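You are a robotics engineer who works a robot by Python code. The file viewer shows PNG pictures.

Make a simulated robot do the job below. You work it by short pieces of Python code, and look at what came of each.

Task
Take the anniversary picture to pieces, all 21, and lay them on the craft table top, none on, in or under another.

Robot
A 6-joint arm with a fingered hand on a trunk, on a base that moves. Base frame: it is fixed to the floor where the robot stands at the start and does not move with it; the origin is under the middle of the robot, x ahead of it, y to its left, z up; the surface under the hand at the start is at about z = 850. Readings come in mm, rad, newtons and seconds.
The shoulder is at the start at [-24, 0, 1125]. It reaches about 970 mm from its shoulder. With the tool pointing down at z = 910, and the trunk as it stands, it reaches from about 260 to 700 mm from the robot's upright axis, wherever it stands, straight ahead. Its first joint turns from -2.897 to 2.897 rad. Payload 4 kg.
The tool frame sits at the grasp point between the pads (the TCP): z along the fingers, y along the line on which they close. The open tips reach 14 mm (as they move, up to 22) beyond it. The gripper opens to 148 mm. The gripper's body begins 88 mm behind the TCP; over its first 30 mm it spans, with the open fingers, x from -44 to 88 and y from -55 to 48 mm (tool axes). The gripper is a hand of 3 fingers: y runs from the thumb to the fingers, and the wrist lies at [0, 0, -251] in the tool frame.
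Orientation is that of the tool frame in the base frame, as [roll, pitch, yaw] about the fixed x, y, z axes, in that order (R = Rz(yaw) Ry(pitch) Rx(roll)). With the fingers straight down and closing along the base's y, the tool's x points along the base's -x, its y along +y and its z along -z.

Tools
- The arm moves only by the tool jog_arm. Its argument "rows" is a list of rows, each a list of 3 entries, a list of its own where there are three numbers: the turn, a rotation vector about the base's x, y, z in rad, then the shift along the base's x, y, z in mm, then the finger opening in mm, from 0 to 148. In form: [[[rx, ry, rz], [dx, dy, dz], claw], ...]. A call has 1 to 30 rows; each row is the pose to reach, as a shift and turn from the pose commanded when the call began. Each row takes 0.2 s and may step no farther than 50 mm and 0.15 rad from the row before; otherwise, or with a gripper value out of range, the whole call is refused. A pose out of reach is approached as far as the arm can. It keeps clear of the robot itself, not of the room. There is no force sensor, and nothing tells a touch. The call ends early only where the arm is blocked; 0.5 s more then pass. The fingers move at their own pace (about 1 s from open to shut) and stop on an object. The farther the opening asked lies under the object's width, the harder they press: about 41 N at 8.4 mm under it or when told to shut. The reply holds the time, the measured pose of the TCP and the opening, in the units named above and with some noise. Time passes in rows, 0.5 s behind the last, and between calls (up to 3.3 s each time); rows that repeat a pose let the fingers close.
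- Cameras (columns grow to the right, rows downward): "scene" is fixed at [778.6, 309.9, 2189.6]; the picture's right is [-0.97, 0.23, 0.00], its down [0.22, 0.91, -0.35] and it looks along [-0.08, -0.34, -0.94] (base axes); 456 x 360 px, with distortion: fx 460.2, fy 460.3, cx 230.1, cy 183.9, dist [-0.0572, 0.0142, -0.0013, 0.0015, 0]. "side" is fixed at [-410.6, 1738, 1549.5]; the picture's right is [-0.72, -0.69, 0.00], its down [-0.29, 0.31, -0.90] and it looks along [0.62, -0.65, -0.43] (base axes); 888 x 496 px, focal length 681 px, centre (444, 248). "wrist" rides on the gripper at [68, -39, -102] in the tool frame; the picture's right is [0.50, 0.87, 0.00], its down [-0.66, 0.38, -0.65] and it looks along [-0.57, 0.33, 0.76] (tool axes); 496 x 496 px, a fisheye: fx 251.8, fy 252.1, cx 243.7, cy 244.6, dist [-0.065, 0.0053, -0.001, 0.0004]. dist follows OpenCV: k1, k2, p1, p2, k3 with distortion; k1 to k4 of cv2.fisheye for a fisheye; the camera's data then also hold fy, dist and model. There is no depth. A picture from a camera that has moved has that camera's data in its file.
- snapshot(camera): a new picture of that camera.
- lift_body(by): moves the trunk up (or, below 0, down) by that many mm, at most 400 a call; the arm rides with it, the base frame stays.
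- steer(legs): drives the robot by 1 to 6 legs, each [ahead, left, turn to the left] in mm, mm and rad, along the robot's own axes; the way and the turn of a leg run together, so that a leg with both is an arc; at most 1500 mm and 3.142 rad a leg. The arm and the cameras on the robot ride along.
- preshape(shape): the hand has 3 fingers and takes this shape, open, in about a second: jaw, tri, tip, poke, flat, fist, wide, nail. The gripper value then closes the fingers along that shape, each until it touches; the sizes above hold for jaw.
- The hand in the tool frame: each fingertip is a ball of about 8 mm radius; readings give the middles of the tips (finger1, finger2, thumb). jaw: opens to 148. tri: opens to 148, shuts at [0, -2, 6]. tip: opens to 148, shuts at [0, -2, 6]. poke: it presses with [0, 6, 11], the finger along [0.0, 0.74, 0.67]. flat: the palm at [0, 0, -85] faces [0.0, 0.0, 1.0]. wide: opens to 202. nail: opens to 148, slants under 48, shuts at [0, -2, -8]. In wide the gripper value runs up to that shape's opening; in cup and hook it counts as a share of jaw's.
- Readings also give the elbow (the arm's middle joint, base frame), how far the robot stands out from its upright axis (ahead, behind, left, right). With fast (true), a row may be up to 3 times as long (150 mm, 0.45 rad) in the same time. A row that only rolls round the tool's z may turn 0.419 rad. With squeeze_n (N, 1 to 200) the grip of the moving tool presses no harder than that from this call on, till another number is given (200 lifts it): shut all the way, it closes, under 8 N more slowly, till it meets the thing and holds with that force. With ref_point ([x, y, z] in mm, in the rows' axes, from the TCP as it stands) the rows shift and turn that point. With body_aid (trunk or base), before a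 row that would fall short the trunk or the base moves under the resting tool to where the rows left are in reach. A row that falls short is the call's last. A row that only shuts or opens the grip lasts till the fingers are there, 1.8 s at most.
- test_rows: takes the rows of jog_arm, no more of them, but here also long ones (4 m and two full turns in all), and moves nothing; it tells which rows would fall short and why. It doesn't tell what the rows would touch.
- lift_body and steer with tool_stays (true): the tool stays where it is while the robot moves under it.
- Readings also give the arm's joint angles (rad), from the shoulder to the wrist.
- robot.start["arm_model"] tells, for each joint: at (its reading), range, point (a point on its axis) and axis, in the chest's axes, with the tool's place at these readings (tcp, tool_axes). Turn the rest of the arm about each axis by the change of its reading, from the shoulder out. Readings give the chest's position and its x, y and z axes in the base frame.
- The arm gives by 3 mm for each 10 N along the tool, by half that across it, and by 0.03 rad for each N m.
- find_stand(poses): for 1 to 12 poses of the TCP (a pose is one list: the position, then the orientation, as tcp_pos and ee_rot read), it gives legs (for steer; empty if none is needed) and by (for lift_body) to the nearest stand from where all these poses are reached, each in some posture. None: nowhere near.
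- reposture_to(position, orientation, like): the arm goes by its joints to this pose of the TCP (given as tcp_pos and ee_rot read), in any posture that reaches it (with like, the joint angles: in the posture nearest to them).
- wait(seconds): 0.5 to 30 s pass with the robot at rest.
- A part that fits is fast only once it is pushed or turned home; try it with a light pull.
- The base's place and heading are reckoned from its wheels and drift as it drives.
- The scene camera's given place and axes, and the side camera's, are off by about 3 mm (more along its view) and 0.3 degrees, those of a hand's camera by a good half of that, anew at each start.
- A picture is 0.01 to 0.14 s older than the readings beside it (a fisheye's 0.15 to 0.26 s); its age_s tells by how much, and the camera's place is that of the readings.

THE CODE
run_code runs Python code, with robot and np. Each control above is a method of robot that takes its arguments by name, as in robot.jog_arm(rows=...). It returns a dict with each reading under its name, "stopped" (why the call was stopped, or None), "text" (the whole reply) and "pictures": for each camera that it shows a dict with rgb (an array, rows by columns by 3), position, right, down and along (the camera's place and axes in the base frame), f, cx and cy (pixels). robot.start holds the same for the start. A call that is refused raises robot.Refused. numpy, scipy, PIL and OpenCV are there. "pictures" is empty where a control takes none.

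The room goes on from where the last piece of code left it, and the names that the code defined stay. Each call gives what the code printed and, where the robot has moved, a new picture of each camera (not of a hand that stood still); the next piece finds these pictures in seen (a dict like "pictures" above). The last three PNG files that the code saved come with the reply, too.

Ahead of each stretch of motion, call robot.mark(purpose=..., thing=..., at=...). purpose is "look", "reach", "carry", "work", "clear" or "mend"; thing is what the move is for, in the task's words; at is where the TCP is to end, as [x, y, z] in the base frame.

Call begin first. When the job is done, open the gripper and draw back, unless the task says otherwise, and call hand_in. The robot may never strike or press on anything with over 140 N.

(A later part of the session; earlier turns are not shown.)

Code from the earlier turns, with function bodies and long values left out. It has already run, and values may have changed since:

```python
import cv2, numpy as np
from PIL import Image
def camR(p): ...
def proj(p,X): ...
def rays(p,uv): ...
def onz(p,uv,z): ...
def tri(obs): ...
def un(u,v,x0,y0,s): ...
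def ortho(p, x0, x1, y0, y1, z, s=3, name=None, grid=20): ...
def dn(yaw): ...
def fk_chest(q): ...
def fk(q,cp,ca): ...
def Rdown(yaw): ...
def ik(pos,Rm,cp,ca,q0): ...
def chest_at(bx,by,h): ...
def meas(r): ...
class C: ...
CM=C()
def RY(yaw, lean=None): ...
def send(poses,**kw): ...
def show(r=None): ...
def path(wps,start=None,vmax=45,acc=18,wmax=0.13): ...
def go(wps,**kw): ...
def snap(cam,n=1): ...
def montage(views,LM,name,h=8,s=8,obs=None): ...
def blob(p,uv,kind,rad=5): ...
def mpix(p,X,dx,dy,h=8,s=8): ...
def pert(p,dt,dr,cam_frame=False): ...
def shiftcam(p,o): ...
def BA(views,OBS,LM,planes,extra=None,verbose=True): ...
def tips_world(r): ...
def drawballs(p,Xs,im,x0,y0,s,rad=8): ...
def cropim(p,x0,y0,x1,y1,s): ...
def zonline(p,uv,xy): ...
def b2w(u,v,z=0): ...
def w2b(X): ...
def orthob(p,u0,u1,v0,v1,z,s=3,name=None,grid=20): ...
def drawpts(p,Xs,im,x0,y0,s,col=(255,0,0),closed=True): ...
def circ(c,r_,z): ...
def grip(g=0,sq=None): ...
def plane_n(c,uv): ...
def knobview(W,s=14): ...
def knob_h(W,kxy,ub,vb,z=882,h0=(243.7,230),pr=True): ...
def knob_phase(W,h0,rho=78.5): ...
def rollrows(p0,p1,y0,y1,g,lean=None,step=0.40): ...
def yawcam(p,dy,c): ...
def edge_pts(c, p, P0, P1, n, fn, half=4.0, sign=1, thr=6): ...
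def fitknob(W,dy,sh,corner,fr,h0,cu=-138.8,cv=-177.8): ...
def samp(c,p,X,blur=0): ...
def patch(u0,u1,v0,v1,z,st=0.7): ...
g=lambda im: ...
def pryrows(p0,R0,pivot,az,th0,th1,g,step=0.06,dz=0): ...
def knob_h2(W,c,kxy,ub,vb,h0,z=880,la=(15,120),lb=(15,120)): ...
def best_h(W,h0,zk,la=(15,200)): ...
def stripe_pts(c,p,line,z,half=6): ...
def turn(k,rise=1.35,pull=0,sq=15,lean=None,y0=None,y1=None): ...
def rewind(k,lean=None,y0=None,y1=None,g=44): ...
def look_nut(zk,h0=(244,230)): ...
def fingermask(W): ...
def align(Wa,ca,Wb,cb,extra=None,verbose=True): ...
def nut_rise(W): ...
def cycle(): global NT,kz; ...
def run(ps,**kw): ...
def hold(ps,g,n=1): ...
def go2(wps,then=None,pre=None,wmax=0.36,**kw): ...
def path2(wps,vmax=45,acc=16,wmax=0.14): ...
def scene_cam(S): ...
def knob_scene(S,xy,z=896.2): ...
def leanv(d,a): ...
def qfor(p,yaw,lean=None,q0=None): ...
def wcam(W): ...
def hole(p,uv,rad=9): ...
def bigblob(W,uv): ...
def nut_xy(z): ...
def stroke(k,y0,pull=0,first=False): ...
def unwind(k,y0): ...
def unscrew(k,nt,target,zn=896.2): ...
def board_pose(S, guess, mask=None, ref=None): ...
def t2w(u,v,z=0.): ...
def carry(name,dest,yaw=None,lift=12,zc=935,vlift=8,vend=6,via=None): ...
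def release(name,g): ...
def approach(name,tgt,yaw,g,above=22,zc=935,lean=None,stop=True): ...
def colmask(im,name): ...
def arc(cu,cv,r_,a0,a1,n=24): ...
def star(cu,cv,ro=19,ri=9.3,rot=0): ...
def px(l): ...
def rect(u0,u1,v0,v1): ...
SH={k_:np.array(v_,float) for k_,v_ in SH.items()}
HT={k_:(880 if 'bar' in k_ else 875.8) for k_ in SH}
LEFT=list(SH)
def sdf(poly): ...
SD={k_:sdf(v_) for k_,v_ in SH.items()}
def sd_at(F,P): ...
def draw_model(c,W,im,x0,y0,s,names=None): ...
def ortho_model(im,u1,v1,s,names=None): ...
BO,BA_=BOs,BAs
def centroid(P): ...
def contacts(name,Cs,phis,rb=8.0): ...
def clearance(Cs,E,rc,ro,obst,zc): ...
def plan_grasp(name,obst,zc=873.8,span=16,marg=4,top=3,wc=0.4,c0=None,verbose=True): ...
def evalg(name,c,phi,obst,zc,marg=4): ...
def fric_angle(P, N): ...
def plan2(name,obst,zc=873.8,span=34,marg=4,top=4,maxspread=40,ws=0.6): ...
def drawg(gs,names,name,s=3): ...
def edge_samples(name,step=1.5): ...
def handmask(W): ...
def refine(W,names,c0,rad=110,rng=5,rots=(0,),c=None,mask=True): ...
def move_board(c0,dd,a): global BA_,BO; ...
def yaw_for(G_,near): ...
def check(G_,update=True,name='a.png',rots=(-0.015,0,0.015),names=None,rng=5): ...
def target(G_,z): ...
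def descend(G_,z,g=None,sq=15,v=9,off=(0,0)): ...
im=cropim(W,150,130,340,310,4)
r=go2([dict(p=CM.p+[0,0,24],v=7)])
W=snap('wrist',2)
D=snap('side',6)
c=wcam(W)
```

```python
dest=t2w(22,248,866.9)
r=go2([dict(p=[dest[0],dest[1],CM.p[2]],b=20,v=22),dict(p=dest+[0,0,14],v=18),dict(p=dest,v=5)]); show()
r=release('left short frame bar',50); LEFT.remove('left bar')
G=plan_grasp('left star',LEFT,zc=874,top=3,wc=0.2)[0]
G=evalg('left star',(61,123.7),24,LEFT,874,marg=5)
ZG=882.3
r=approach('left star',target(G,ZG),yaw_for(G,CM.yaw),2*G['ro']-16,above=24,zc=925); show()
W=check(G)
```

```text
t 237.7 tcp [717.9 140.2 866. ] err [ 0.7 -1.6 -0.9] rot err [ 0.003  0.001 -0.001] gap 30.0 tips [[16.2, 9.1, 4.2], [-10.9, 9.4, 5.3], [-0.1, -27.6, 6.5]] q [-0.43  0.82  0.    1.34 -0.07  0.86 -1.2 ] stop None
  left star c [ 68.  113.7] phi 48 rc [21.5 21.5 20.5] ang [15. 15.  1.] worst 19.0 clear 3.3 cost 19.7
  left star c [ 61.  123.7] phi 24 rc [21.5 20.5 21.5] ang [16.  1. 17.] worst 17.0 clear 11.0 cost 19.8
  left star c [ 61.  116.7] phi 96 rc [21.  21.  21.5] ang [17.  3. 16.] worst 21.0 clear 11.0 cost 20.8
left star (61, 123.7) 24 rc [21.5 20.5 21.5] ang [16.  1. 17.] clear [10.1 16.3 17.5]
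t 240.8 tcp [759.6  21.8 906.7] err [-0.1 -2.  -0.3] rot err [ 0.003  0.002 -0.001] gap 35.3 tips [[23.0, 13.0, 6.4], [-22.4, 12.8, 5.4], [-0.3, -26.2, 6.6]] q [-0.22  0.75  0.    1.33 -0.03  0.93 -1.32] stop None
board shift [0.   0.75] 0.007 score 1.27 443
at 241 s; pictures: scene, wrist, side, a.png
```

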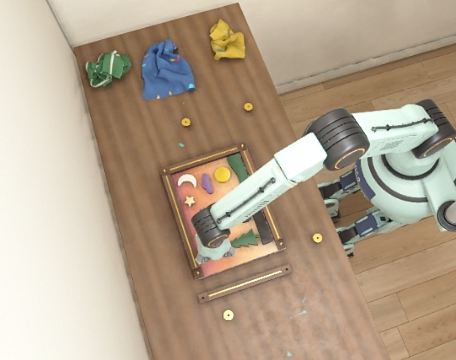

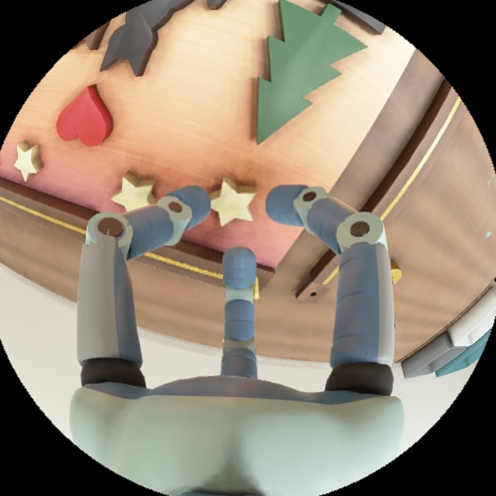

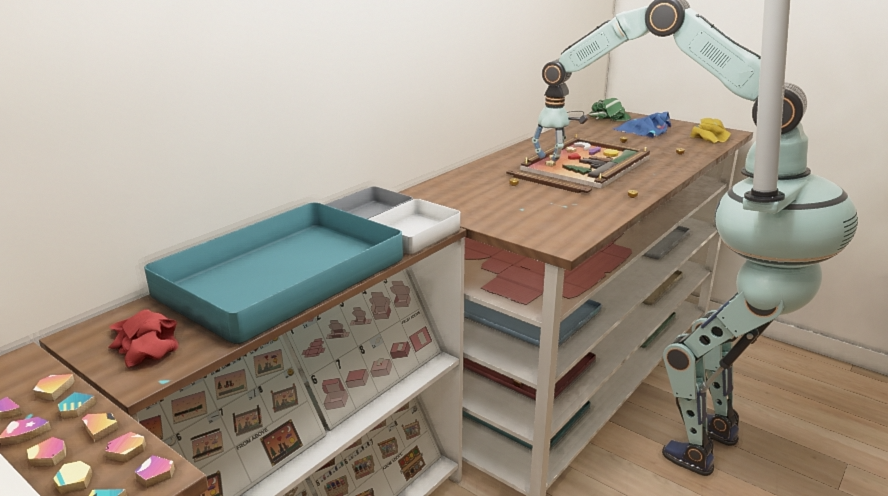

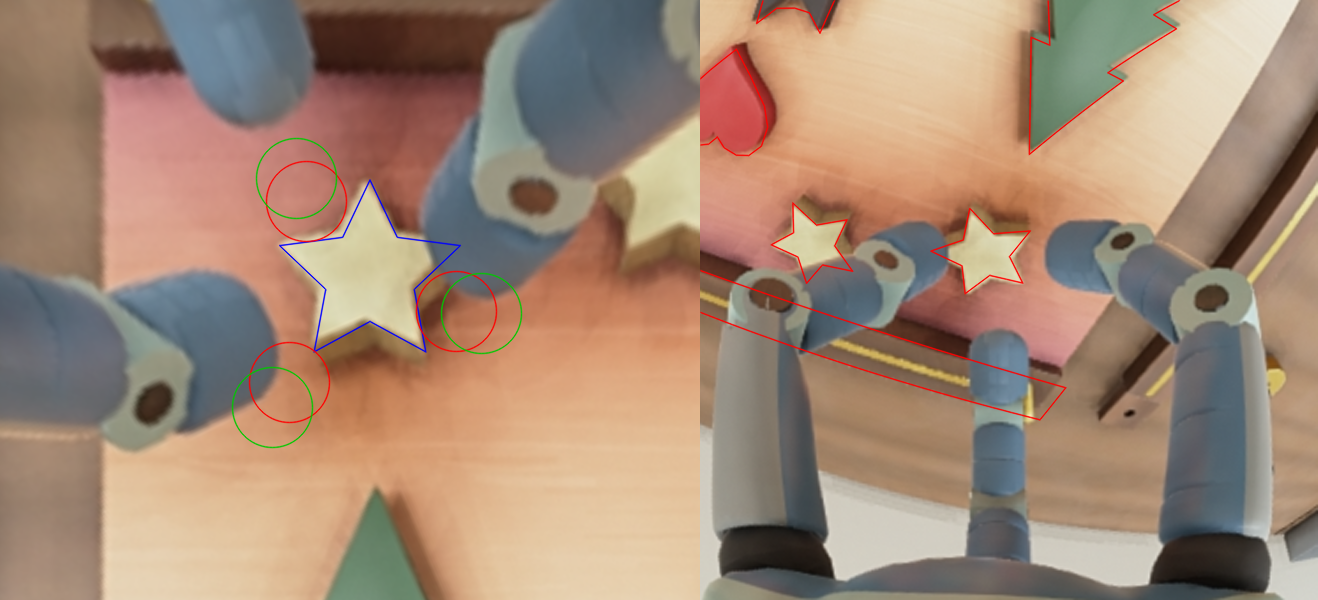

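```python
ERR=np.array([0.4,-1.0,-0.6])
r=descend(G,ZG,sq=10); show(); zg=CM.p[2]
Wa=snap('wrist',1)
robot.mark(purpose='carry',thing='left star',at=list(t2w(15,315,867)))
r=go2([dict(p=CM.p+[0,0,10],v=3)]); show()
W=snap('wrist',2); D=snap('side',6)
Image.fromarray(np.hstack([cropim(Wa,160,150,330,300,4),cropim(W,160,150,330,300,4)])).save('a.png'); Image.fromarray(cropim(D,505,125,625,195,10)).save('b.png')
```

```text
t 243.2 tcp [760.7  23.5 881.6] err [ 1.  -1.5 -1.3] rot err [ 0.005  0.    -0.001] gap 21.0 tips [[15.2, 9.8, 5.2], [-15.1, 8.1, 6.4], [0.5, -18.4, 6.5]] q [-0.22  0.79  0.    1.33 -0.04  0.89 -1.33] stop None
t 244.5 tcp [759.8  24.3 892.6] err [ 0.1 -0.7 -0.3] rot err [ 0.007 -0.002  0.001] gap 20.0 tips [[10.8, 7.3, 3.9], [-10.0, 8.4, 4.2], [-0.8, -21.1, 6.0]] q [-0.22  0.78  0.    1.33 -0.03  0.91 -1.33] stop None
at 244 s; pictures: scene, wrist, side, a.png, b.png
```

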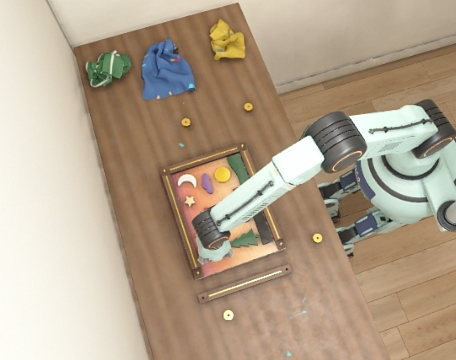

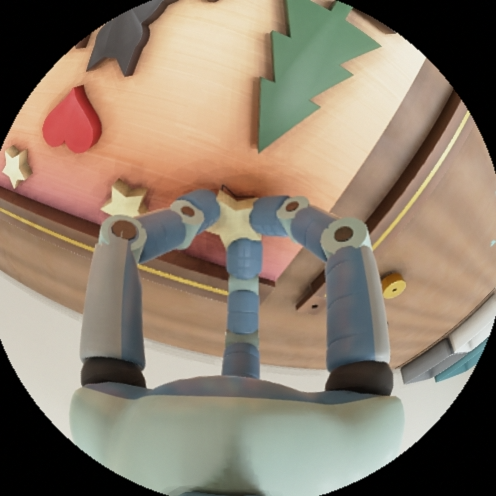

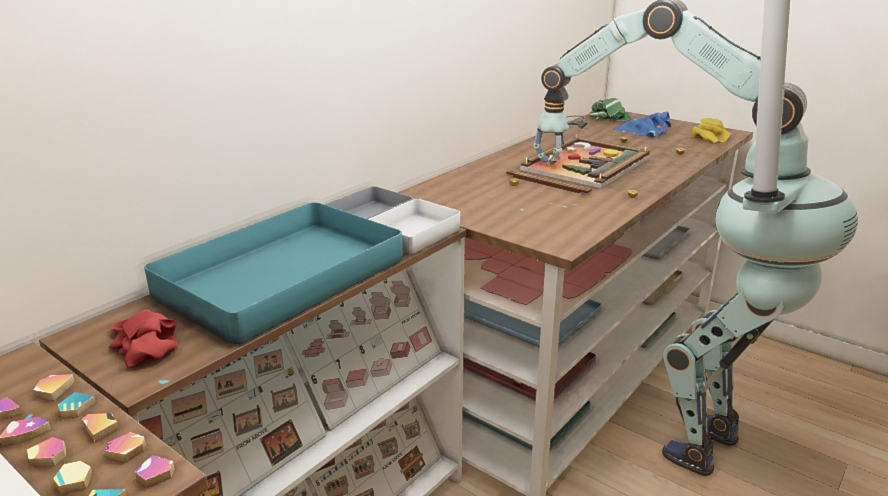

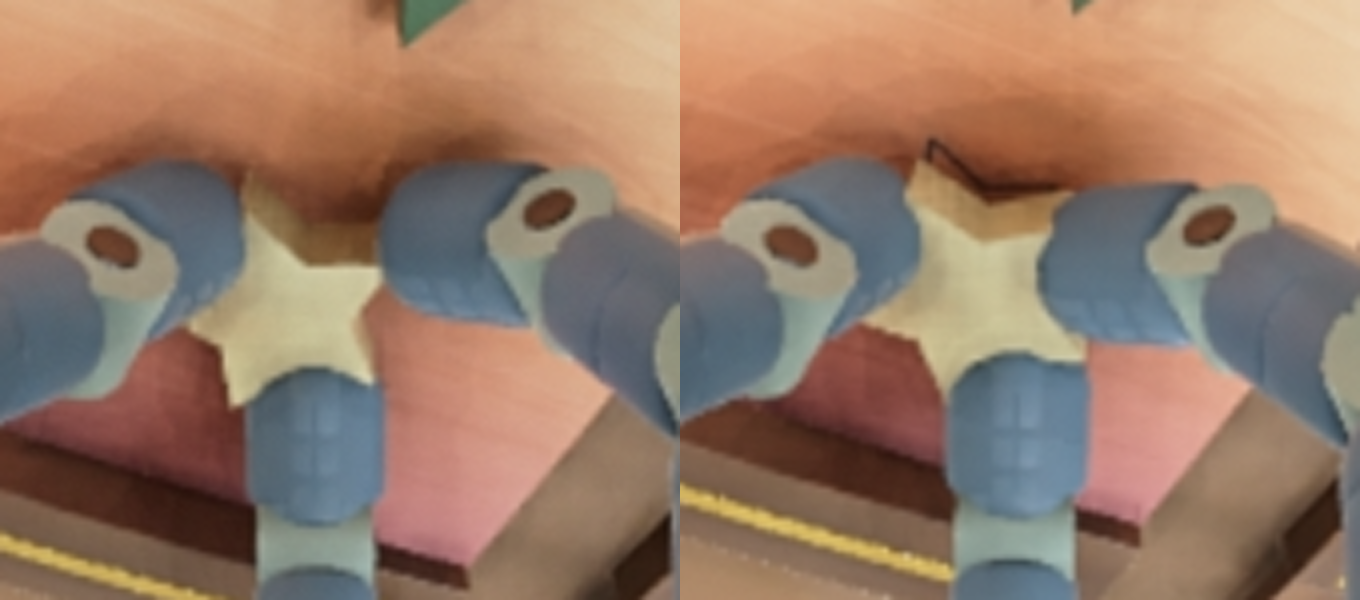

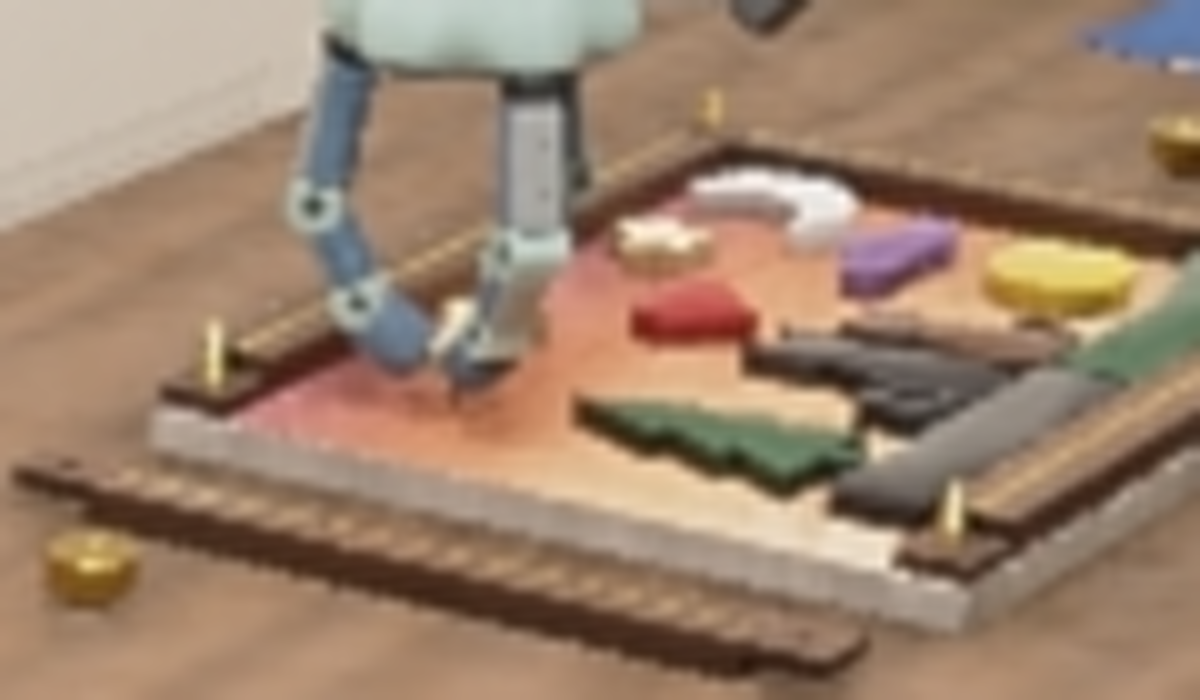

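```python
dest=t2w(12,322,867)
p=CM.p.copy()
r=go2([dict(p=[p[0],p[1],925],b=22,bb=40,v=25),dict(p=[dest[0],dest[1],920],b=25,ba=40),dict(p=dest+[0,0,22],v=22)]); show()
W=snap('wrist',3); D=snap('side',8); S=snap('scene',6)
Image.fromarray(cropim(W,0,100,340,380,3.5)).save('a.png'); Image.fromarray(cropim(D,490,135,590,200,12)).save('b.png')
orthob(scene_cam(S),-20,150,20,190,865,5,'c.png',grid=0);
```

```text
t 246.8 tcp [701.1 214.8 889.3] err [-0.   0.   0.3] rot err [0.005 0.    0.001] gap 19.7 tips [[13.1, 8.1, 3.9], [-10.5, 7.8, 3.4], [0.1, -20.3, 6.7]] q [-0.55  0.84  0.    1.24 -0.08  0.95 -0.98] stop None
at 247 s; pictures: scene, wrist, side, a.png, b.png, c.png
```

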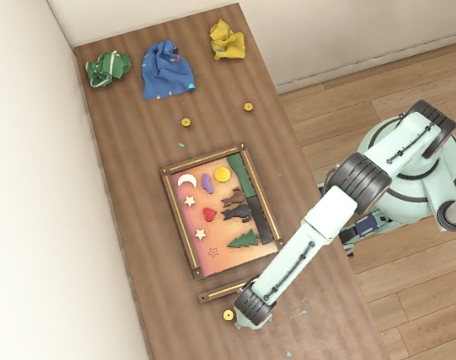

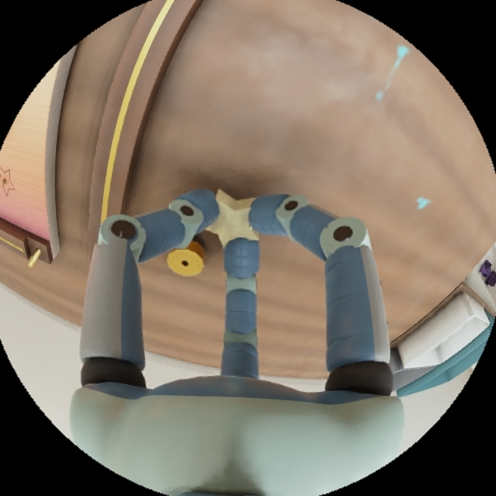

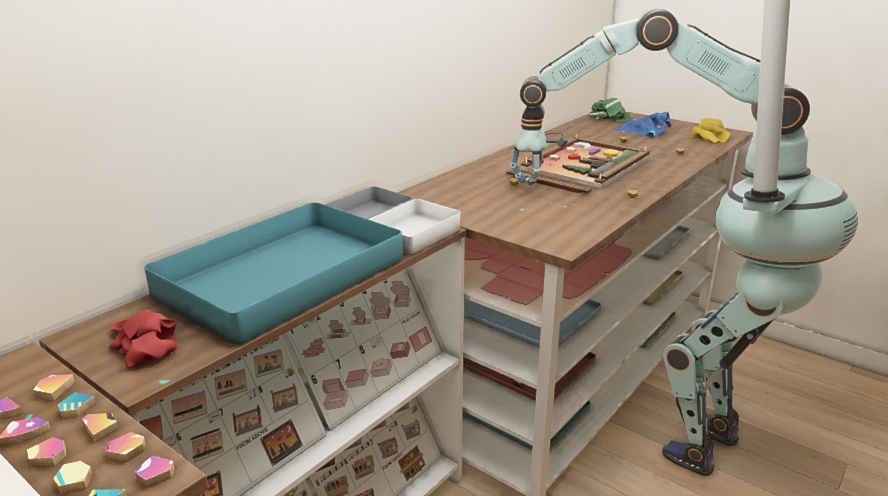

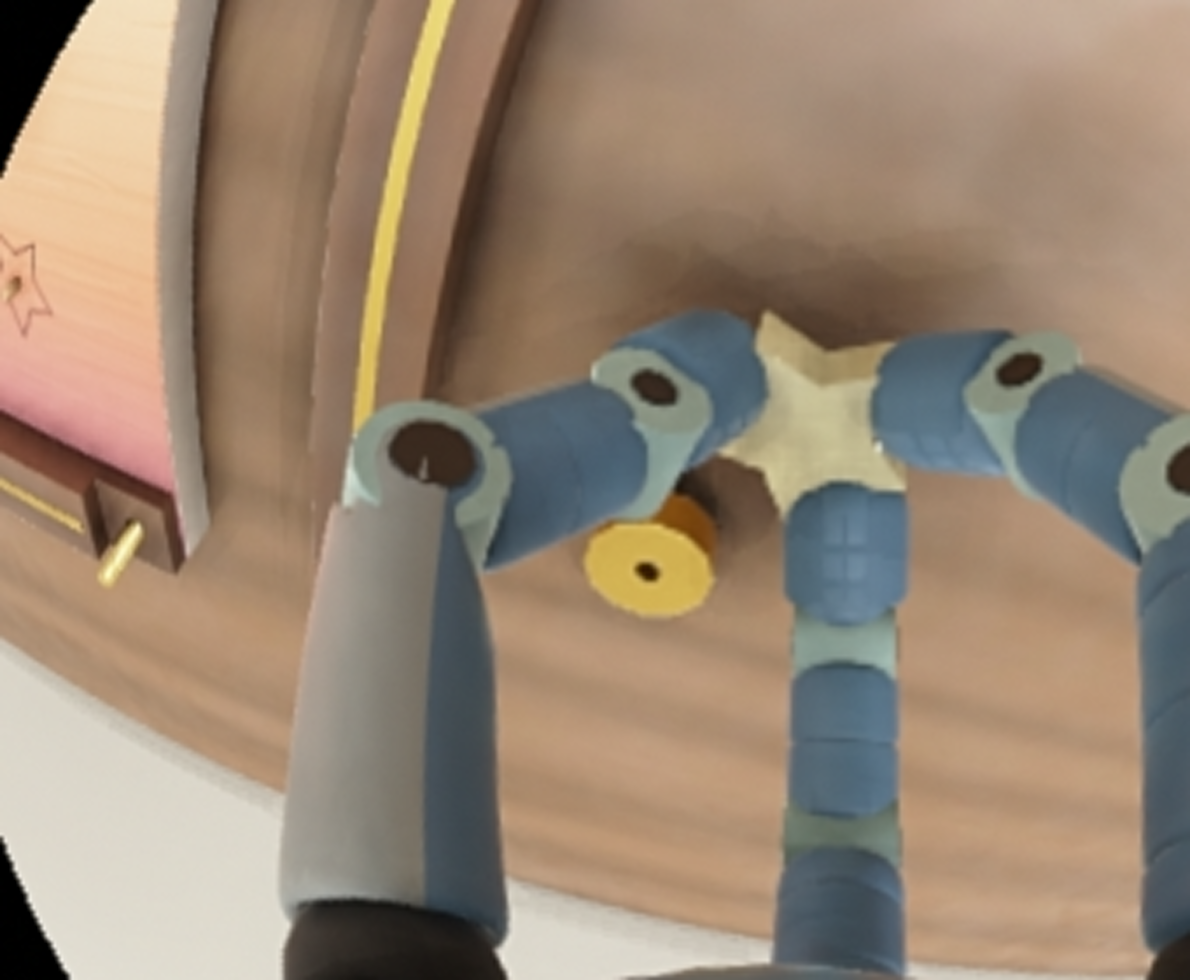

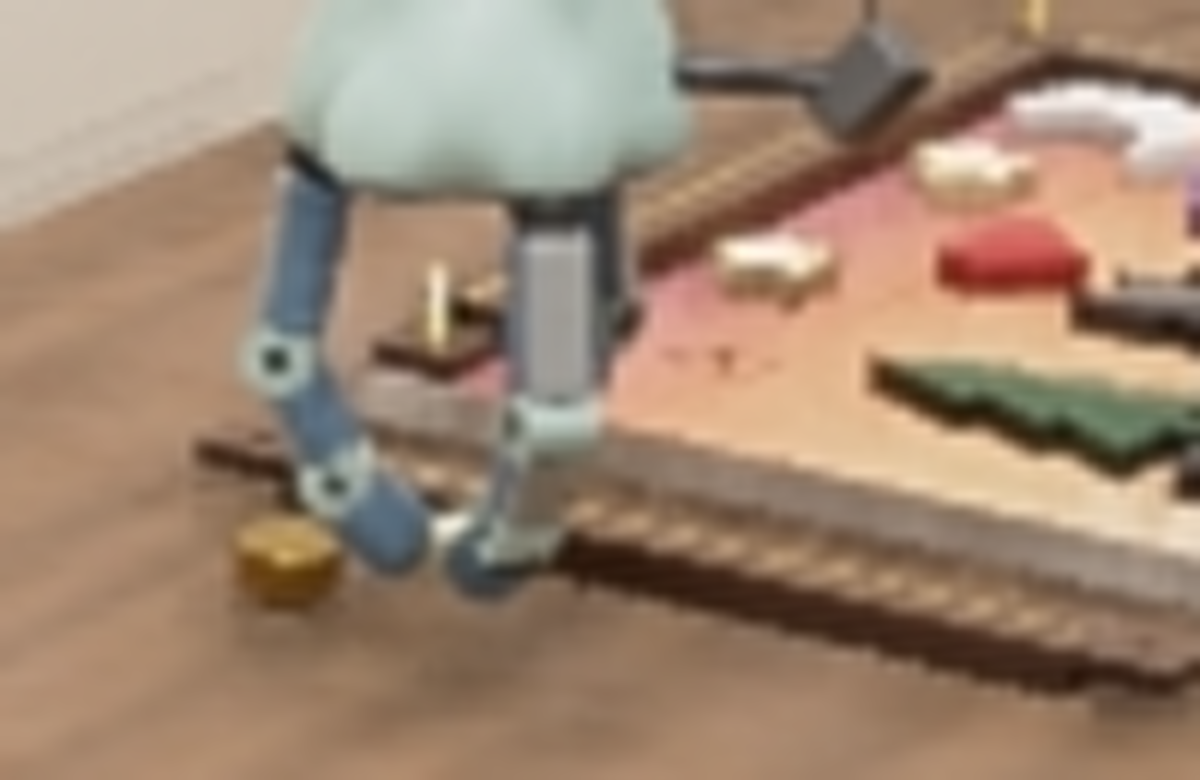

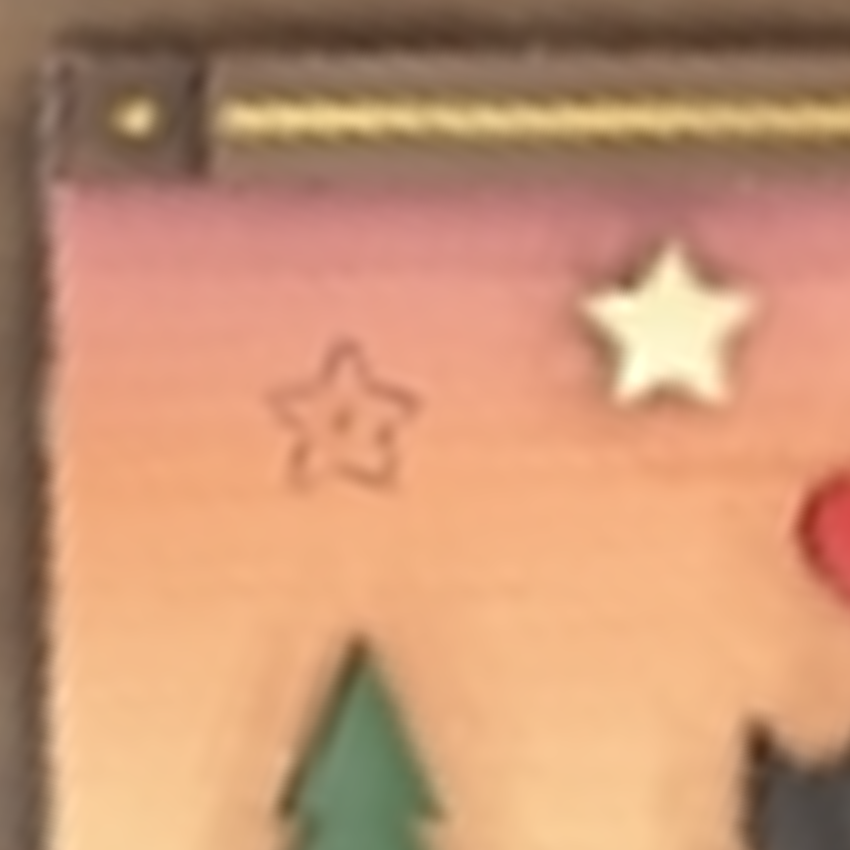

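```python
PINS=[]
def addpin(u,v):
    n='pin%d'%len(PINS); PINS.append(n); SH[n]=np.array(arc(u,v,2.6,0,330,12)); HT[n]=872.5; SD[n]=sdf(SH[n])
def done(n,pins=None):
    LEFT.remove(n)
    for q in (pins if pins is not None else [centroid(SH[n])]): addpin(*q)
ZP=866.4
r=go2([dict(p=t2w(12,322,ZP+8),v=14),dict(p=t2w(12,322,ZP),v=5)]); show()
r=release('left star',32); done('left star')
plan_grasp('middle star',LEFT+PINS,zc=874,top=4,wc=0.2)
G=evalg('middle star',(80.7,61.5),24,LEFT+PINS,874,marg=5)
r=approach('middle star',target(G,ZG),yaw_for(G,CM.yaw),2*G['ro']-16,above=24,zc=925); show()
W=check(G)
```

```text
t 247.6 tcp [703.5 215.3 866.5] err [2.4 0.5 0.1] rot err [0.005 0.    0.001] gap 19.7 tips [[13.1, 8.1, 3.9], [-10.5, 7.8, 3.4], [0.1, -20.3, 6.7]] q [-0.54  0.88  0.    1.23 -0.08  0.92 -0.98] stop None
  middle star c [86.7 57.5] phi 60 rc [24.5 19.5 24.5] ang [37.  0. 37.] worst 46.0 clear -0.8 cost 75.7
  middle star c [86.7 63.5] phi 72 rc [21.  20.5 22. ] ang [ 7. 15. 13.] worst 22.0 clear -5.8 cost 88.6
  middle star c [86.7 50.5] phi 52 rc [22.5 21.5 20. ] ang [17. 19.  3.] worst 46.0 clear -4.1 cost 90.1
  middle star c [85.7 62.5] phi 60 rc [22.  21.  27.5] ang [10. 27. 48.] worst 53.0 clear -1.3 cost 91.7
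middle star (80.7, 61.5) 24 rc [21.5 20.5 22. ] ang [17.  2. 16.] clear [-10.4  31.1  12.7]
t 251.4 tcp [786.7 -36.4 906.8] err [ 0.7 -1.6 -0.1] rot err [0.007 0.    0.001] gap 35.3 tips [[23.2, 12.6, 5.4], [-22.6, 13.1, 5.6], [0.2, -27.0, 6.0]] q [-0.12  0.79  0.    1.24 -0.02  0.97 -1.44] stop None
board shift [-3.25  0.75] 0.007 score 1.54 486
Traceback (most recent call last):
  File "code70", line 14, in <module>
    W=check(G)
  File "code59", line 47, in check
    Image.fromarray(np.hstack([im,im2[:600]])).save(name)
                    ~~~~~~~~~^^^^^^^^^^^^^^^^
ValueError: all the input array dimensions except for the concatenation axis must match exactly, but along dimension 0, the array at index 0 has size 599 and the array at index 1 has size 600
at 251 s; pictures: scene, wrist, side
```

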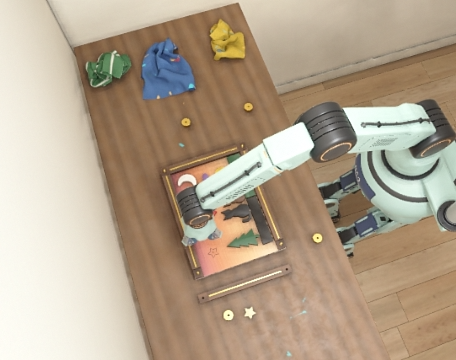

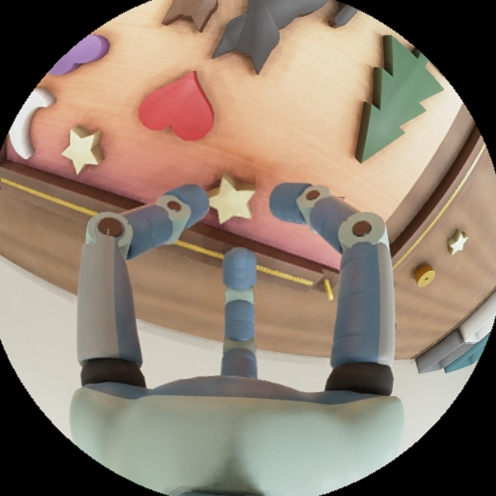

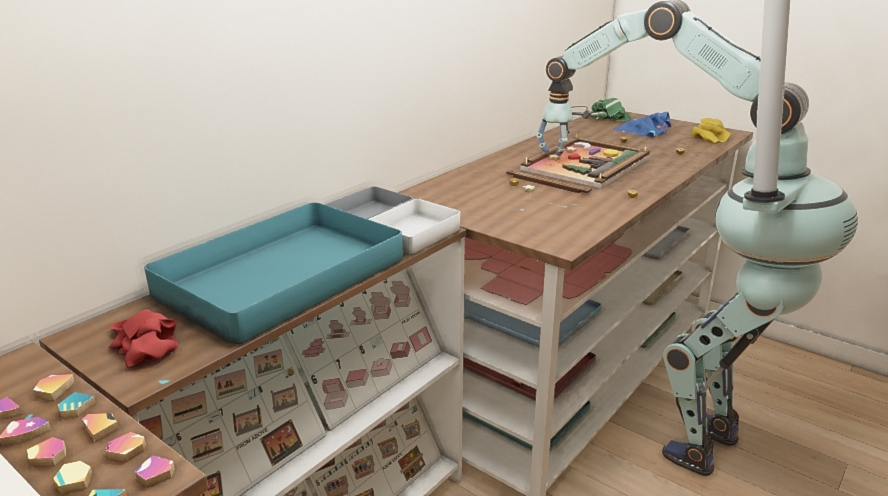

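```python
def check(G_,update=True,name='a.png',rots=(-0.015,0,0.015),names=None,rng=5):
    W=snap('wrist',3); c=wcam(W)
    dd,a,s_,n=refine(W,names or LEFT,G_['c'],rots=rots,rng=rng); print('board shift',dd,round(a,3),'score',round(s_,2),n)
    if update: move_board(G_['c'],dd,a)
    u,v=G_['c']; im=orthob(c,u-60,u+60.01,v-70,v+70.01,HT[G_['name']],5,grid=0); ortho_model(im,u+60,v+70,5,[G_['name']]+PINS)
    for j in range(3):
        e=np.array([np.cos(G_['phi']+j*2*np.pi/3),np.sin(G_['phi']+j*2*np.pi/3)])
        for r_,col in ((G_['rc'][j],(255,0,0)),(G_['ro'],(0,200,0))): cv2.circle(im,(int((70-e[1]*r_)*5),int((60-e[0]*r_)*5)),40,col,1,cv2.LINE_AA)
    im2=cropim(W,70,60,420,402,600/340); draw_model(c,W,im2,70,60,600/340)
    Image.fromarray(np.hstack([im[:600],im2[:600]])).save(name)
    return W
W=check(G,update=False); print(BO,BA_,W['position'],CM.last['tcp_pos'])
def inleft(u,v):
    P=np.c_[u,v]; return np.min([sd_at(SD[n],P) for n in LEFT if 'bar' not in n],0)<5
S=snap('scene',8); print(board_pose(S,[*BO,BA_],mask=lambda u,v:inleft(u,v)&((u<-40)|(v<-60))))
plan_grasp('heart',LEFT+PINS,zc=874,top=4,wc=0.2);
```

```text
board shift [0. 0.] 0 score 1.55 492
[ 709.97557407 -105.72311742] 0.11516952667421201 [ 717.7  -73.7 1009.2] [786.7, -36.4, 906.8]
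[ 7.12176847e+02 -1.04438032e+02  1.07232189e-01]
  heart c [38.   8.3] phi 0 rc [24.5 23.5 23.5] ang [ 1. 12. 18.] worst 24.0 clear 5.4 cost 22.8
  heart c [41.  12.3] phi 116 rc [22.5 28.  22.5] ang [11. 11. 13.] worst 16.0 clear 9.7 cost 23.7
  heart c [41.   3.3] phi 8 rc [22.5 29.  22.5] ang [13.  0.  5.] worst 14.0 clear 3.0 cost 23.9
  heart c [42.  10.3] phi 84 rc [28. 28. 28.] ang [ 1. 18. 24.] worst 25.0 clear 7.1 cost 25.1
at 251 s; pictures: a.png
```

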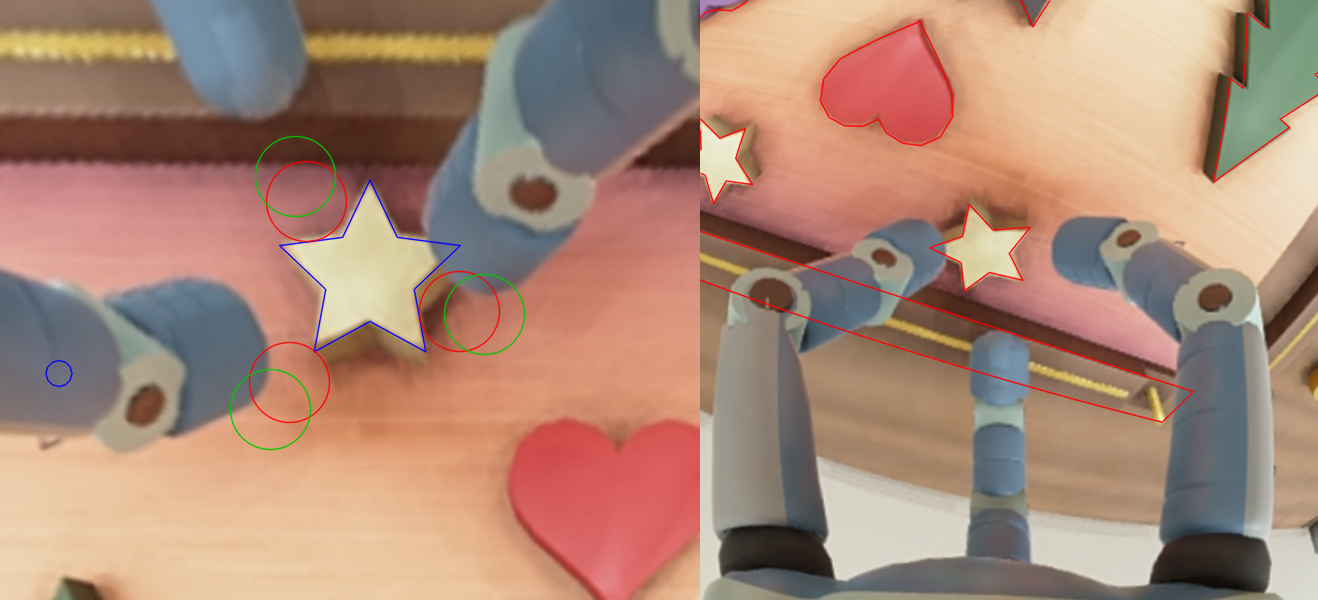

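```python
BO=np.array([712.1,-104.5]); BA_=0.1075
def tcp_pic(W): return W['position']+camR(W).T@np.array([0,-7.3,128.5])
def approach(name,tgt,yaw,g,above=22,zc=925,lean=None,low=False):
    tgt=np.array(tgt,float); robot.mark(purpose='reach',thing=name,at=[float(a) for a in tgt])
    p=CM.p.copy(); lean=np.zeros(3) if lean is None else lean
    if low: wps=[dict(p=tgt+[0,0,above],yaw=yaw,lean=lean,g=g,v=25)]
    else:
        zc=max(zc,tgt[2]+above+16)
        wps=[dict(p=[p[0],p[1],zc],b=max(zc-p[2]-25,10),bb=45,v=35),dict(p=[tgt[0],tgt[1],zc],yaw=yaw,lean=lean,g=g,b=zc-tgt[2]-above,ba=45),dict(p=tgt+[0,0,above],v=14)]
    return run(hold(path2(wps),g))
def aim(G_,name='a.png',rng=4,names=None):
    """offset of the grasp point from the hand, seen by the hand camera"""
    global BO,BA_
    keep=(BO.copy(),BA_); W=check(G_,name=name,rng=rng,names=names); G_['W']=W
    G_['rel']=CM.p[:2]+b2w(*G_['c'])[:2]-tcp_pic(W)[:2]; G_['ba']=BA_
    BO,BA_=keep; G_['abs']=(b2w(*G_['c'])-ERR)[:2]
    print('cmd by hand camera',G_['rel'].round(1),'by scene camera',G_['abs'].round(1),'now',CM.p.round(1),'tcp in picture',tcp_pic(W).round(1))
def grasp(G_,z=None,sq=8,w=0.6):
    t=np.r_[w*G_['rel']+(1-w)*G_['abs'],(ZG if z is None else z)-ERR[2]]
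    mid=np.r_[t[:2],t[2]+0.6*(CM.p[2]-t[2])]
    return go2([dict(p=mid,v=12,b=8),dict(p=t,v=8)],then=0,squeeze_n=sq)
G=evalg('heart',(39,8.5),0,LEFT+PINS,874,marg=4.5)
r=approach('heart',target(G,ZG),yaw_for(G,CM.yaw),2*G['ro']-16,above=24,low=True); show()
aim(G)
```

```text
heart (39, 8.5) 0 rc [23.5 24.  24.5] ang [ 4. 14. 22.] clear [26.3  6.1 18.8]
t 253.1 tcp [751.  -93.1 907.1] err [ 1.4 -2.2  0.2] rot err [0.001 0.001 0.001] gap 38.7 tips [[24.7, 13.4, 6.0], [-24.7, 13.8, 5.1], [-0.3, -28.2, 6.7]] q [-0.03  0.69  0.    1.45 -0.01  0.87 -1.12] stop None
board shift [ 1.   -4.75] -0.007 score 1.25 692
cmd by hand camera [748.6 -96. ] by scene camera [749.6 -90.9] now [749.6 -90.9 906.9] tcp in picture [752.4 -91.4 907.8]
at 253 s; pictures: scene, wrist, side, a.png
```

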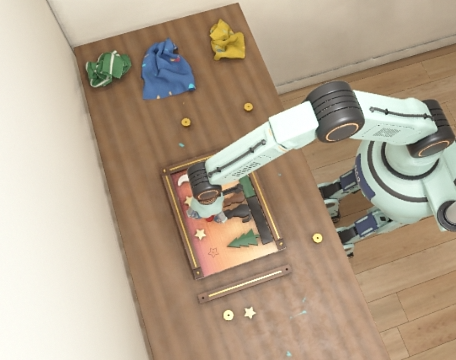

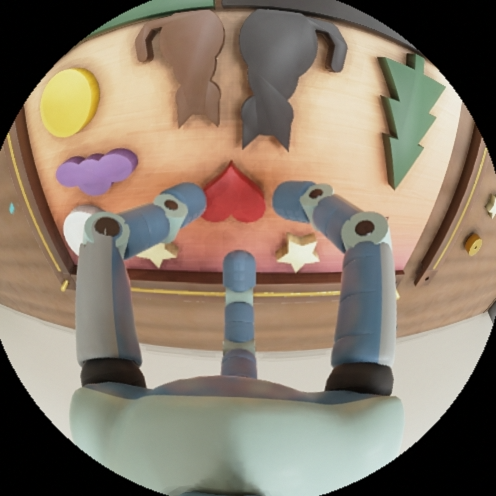

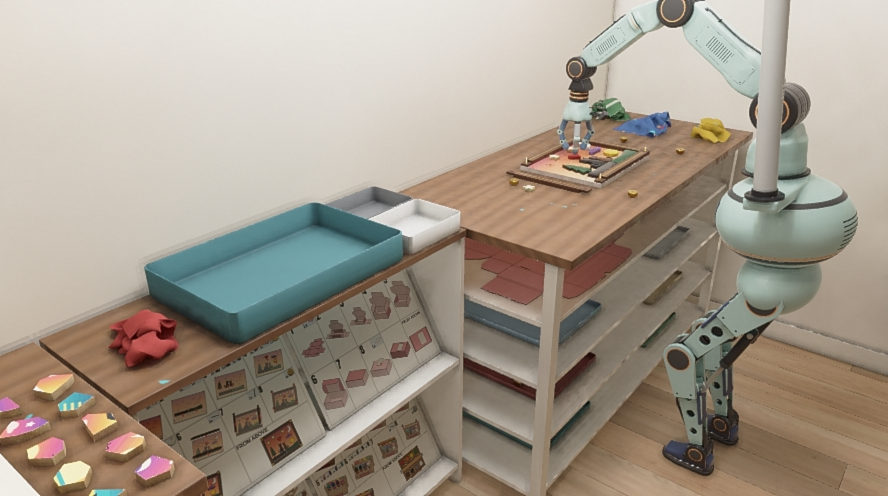

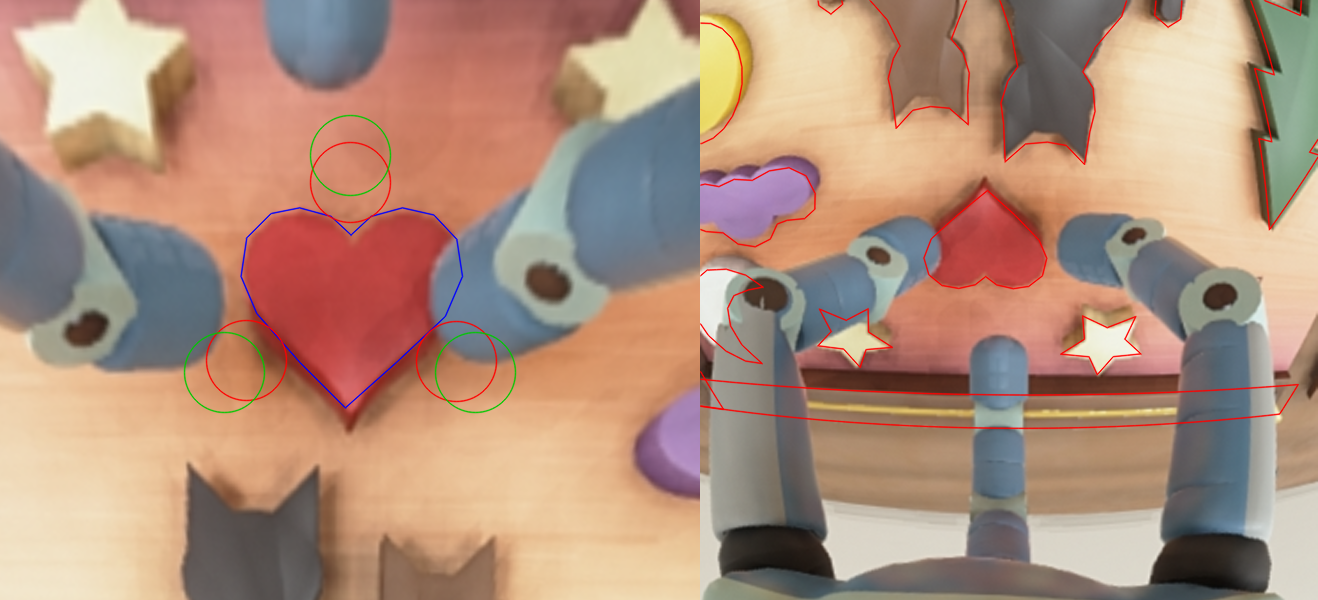

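```python
print(CM.last['robot x, y, heading'],CM.last['chest position'],CM.last['chest axes'])
t=np.r_[0.85*G['rel']+0.15*G['abs'],ZG-ERR[2]]
r=run(hold(path2([dict(p=np.r_[t[:2],t[2]+15],v=12,b=8),dict(p=t,v=8)]),CM.g)); show()
aim(G,rng=6)
```

```text
[186.6, -110.8, 0.001] [132.8, -111.8, 1129.4] [[0.9912, 0.0026, -0.1322], [-0.0026, 1.0, 0.0002], [0.1322, 0.0002, 0.9912]]
t 254.2 tcp [747.9 -97.  882. ] err [-0.9 -1.8 -0.9] rot err [-0.     0.001  0.003] gap 39.3 tips [[24.7, 13.4, 6.0], [-24.7, 13.8, 5.1], [-0.3, -28.2, 6.7]] q [-0.02  0.73  0.    1.46 -0.    0.82 -1.13] stop None
board shift [ 1. -1.] 0.015 score 1.25 696
cmd by hand camera [750.5 -92.7] by scene camera [749.6 -90.9] now [748.8 -95.2 882.9] tcp in picture [749.4 -95.2 883.9]
at 254 s; pictures: scene, wrist, side, a.png
```

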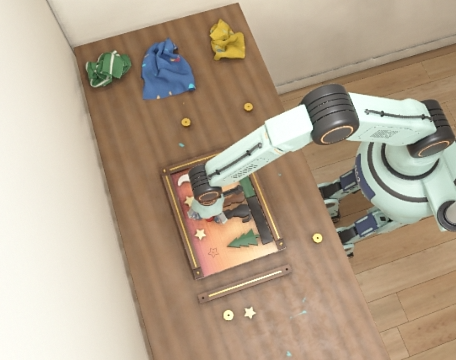

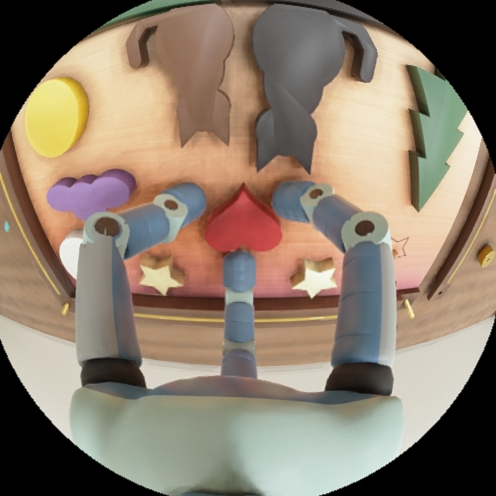

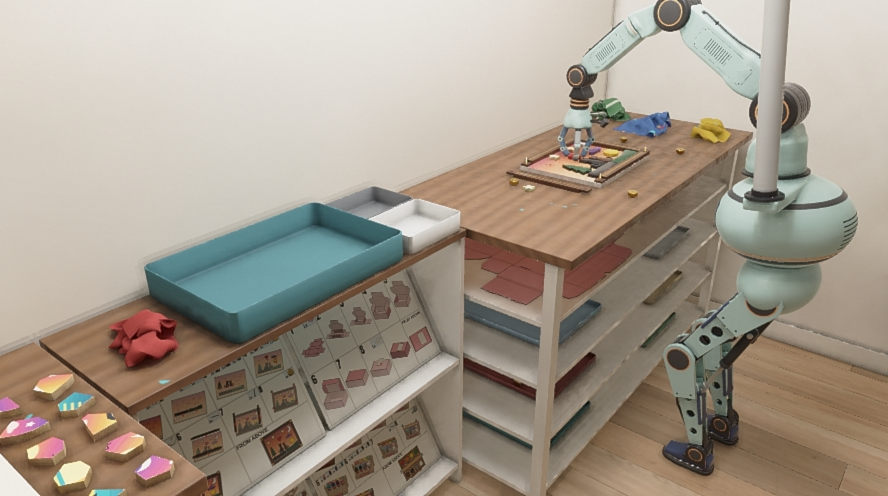

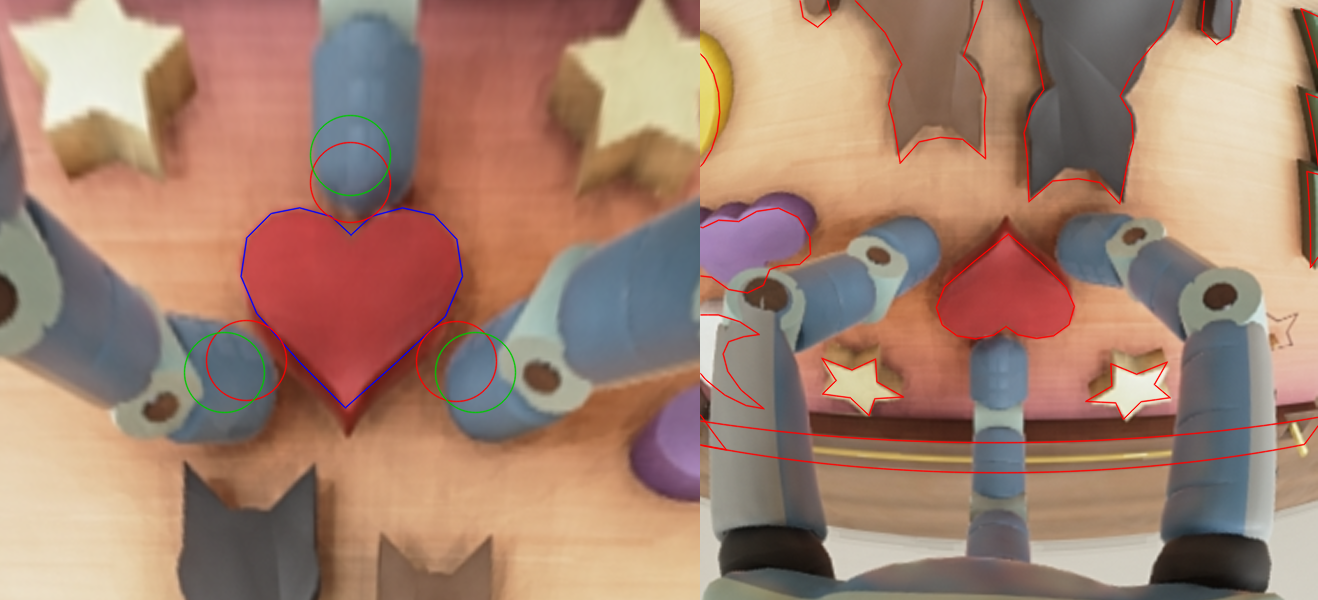

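```python
def lifted(name,dest,h=11,v=3.5,pic=True):
    robot.mark(purpose='carry',thing=name,at=[float(a) for a in dest])
    Wa=snap('wrist',1); r=go2([dict(p=CM.p+[0,0,h],v=v)]); show(); W=snap('wrist',1)
    if pic: Image.fromarray(np.hstack([cropim(Wa,130,120,360,320,3),cropim(W,130,120,360,320,3)])).save('b.png')
    return r
def place(name,dest,g,yaw=None,zc=922,vmax=45):
    p=CM.p.copy(); dest=np.array(dest,float); yaw=CM.yaw if yaw is None else yaw
    r=go2([dict(p=[p[0],p[1],zc],b=max(zc-p[2]-8,1),bb=35,v=min(25,vmax)),dict(p=[dest[0],dest[1],zc-4],b=28,ba=40,yaw=yaw,v=vmax),dict(p=dest+[0,0,9],v=min(24,vmax)),dict(p=dest,v=5)]); show()
    W=snap('wrist',1); Image.fromarray(cropim(W,110,100,380,330,3)).save('c.png')
    return release(name,g)
r=send([(np.r_[749.8,-93.5,CM.p[2]],CM.R,0),(np.r_[749.8,-93.5,CM.p[2]],CM.R,0)],squeeze_n=8); show()
r=lifted('heart',t2w(-55,325,ZP))
```

```text
t 255.1 tcp [748.9 -95.4 883.2] err [-0.9 -1.9  0.3] rot err [-0.     0.001  0.003] gap 24.3 tips [[20.4, 10.9, 7.0], [-18.3, 11.8, 6.9], [-0.3, -22.7, 6.4]] q [-0.03  0.73  0.    1.46 -0.    0.83 -1.12] stop None
t 256.4 tcp [751.1 -94.5 893.1] err [ 1.3 -1.  -0.8] rot err [-0.     0.001  0.003] gap 24.4 tips [[18.0, 10.2, 5.9], [-18.2, 10.5, 6.5], [0.5, -20.2, 5.4]] q [-0.03  0.71  0.    1.45 -0.01  0.84 -1.12] stop None
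at 256 s; pictures: scene, wrist, side, b.png
```

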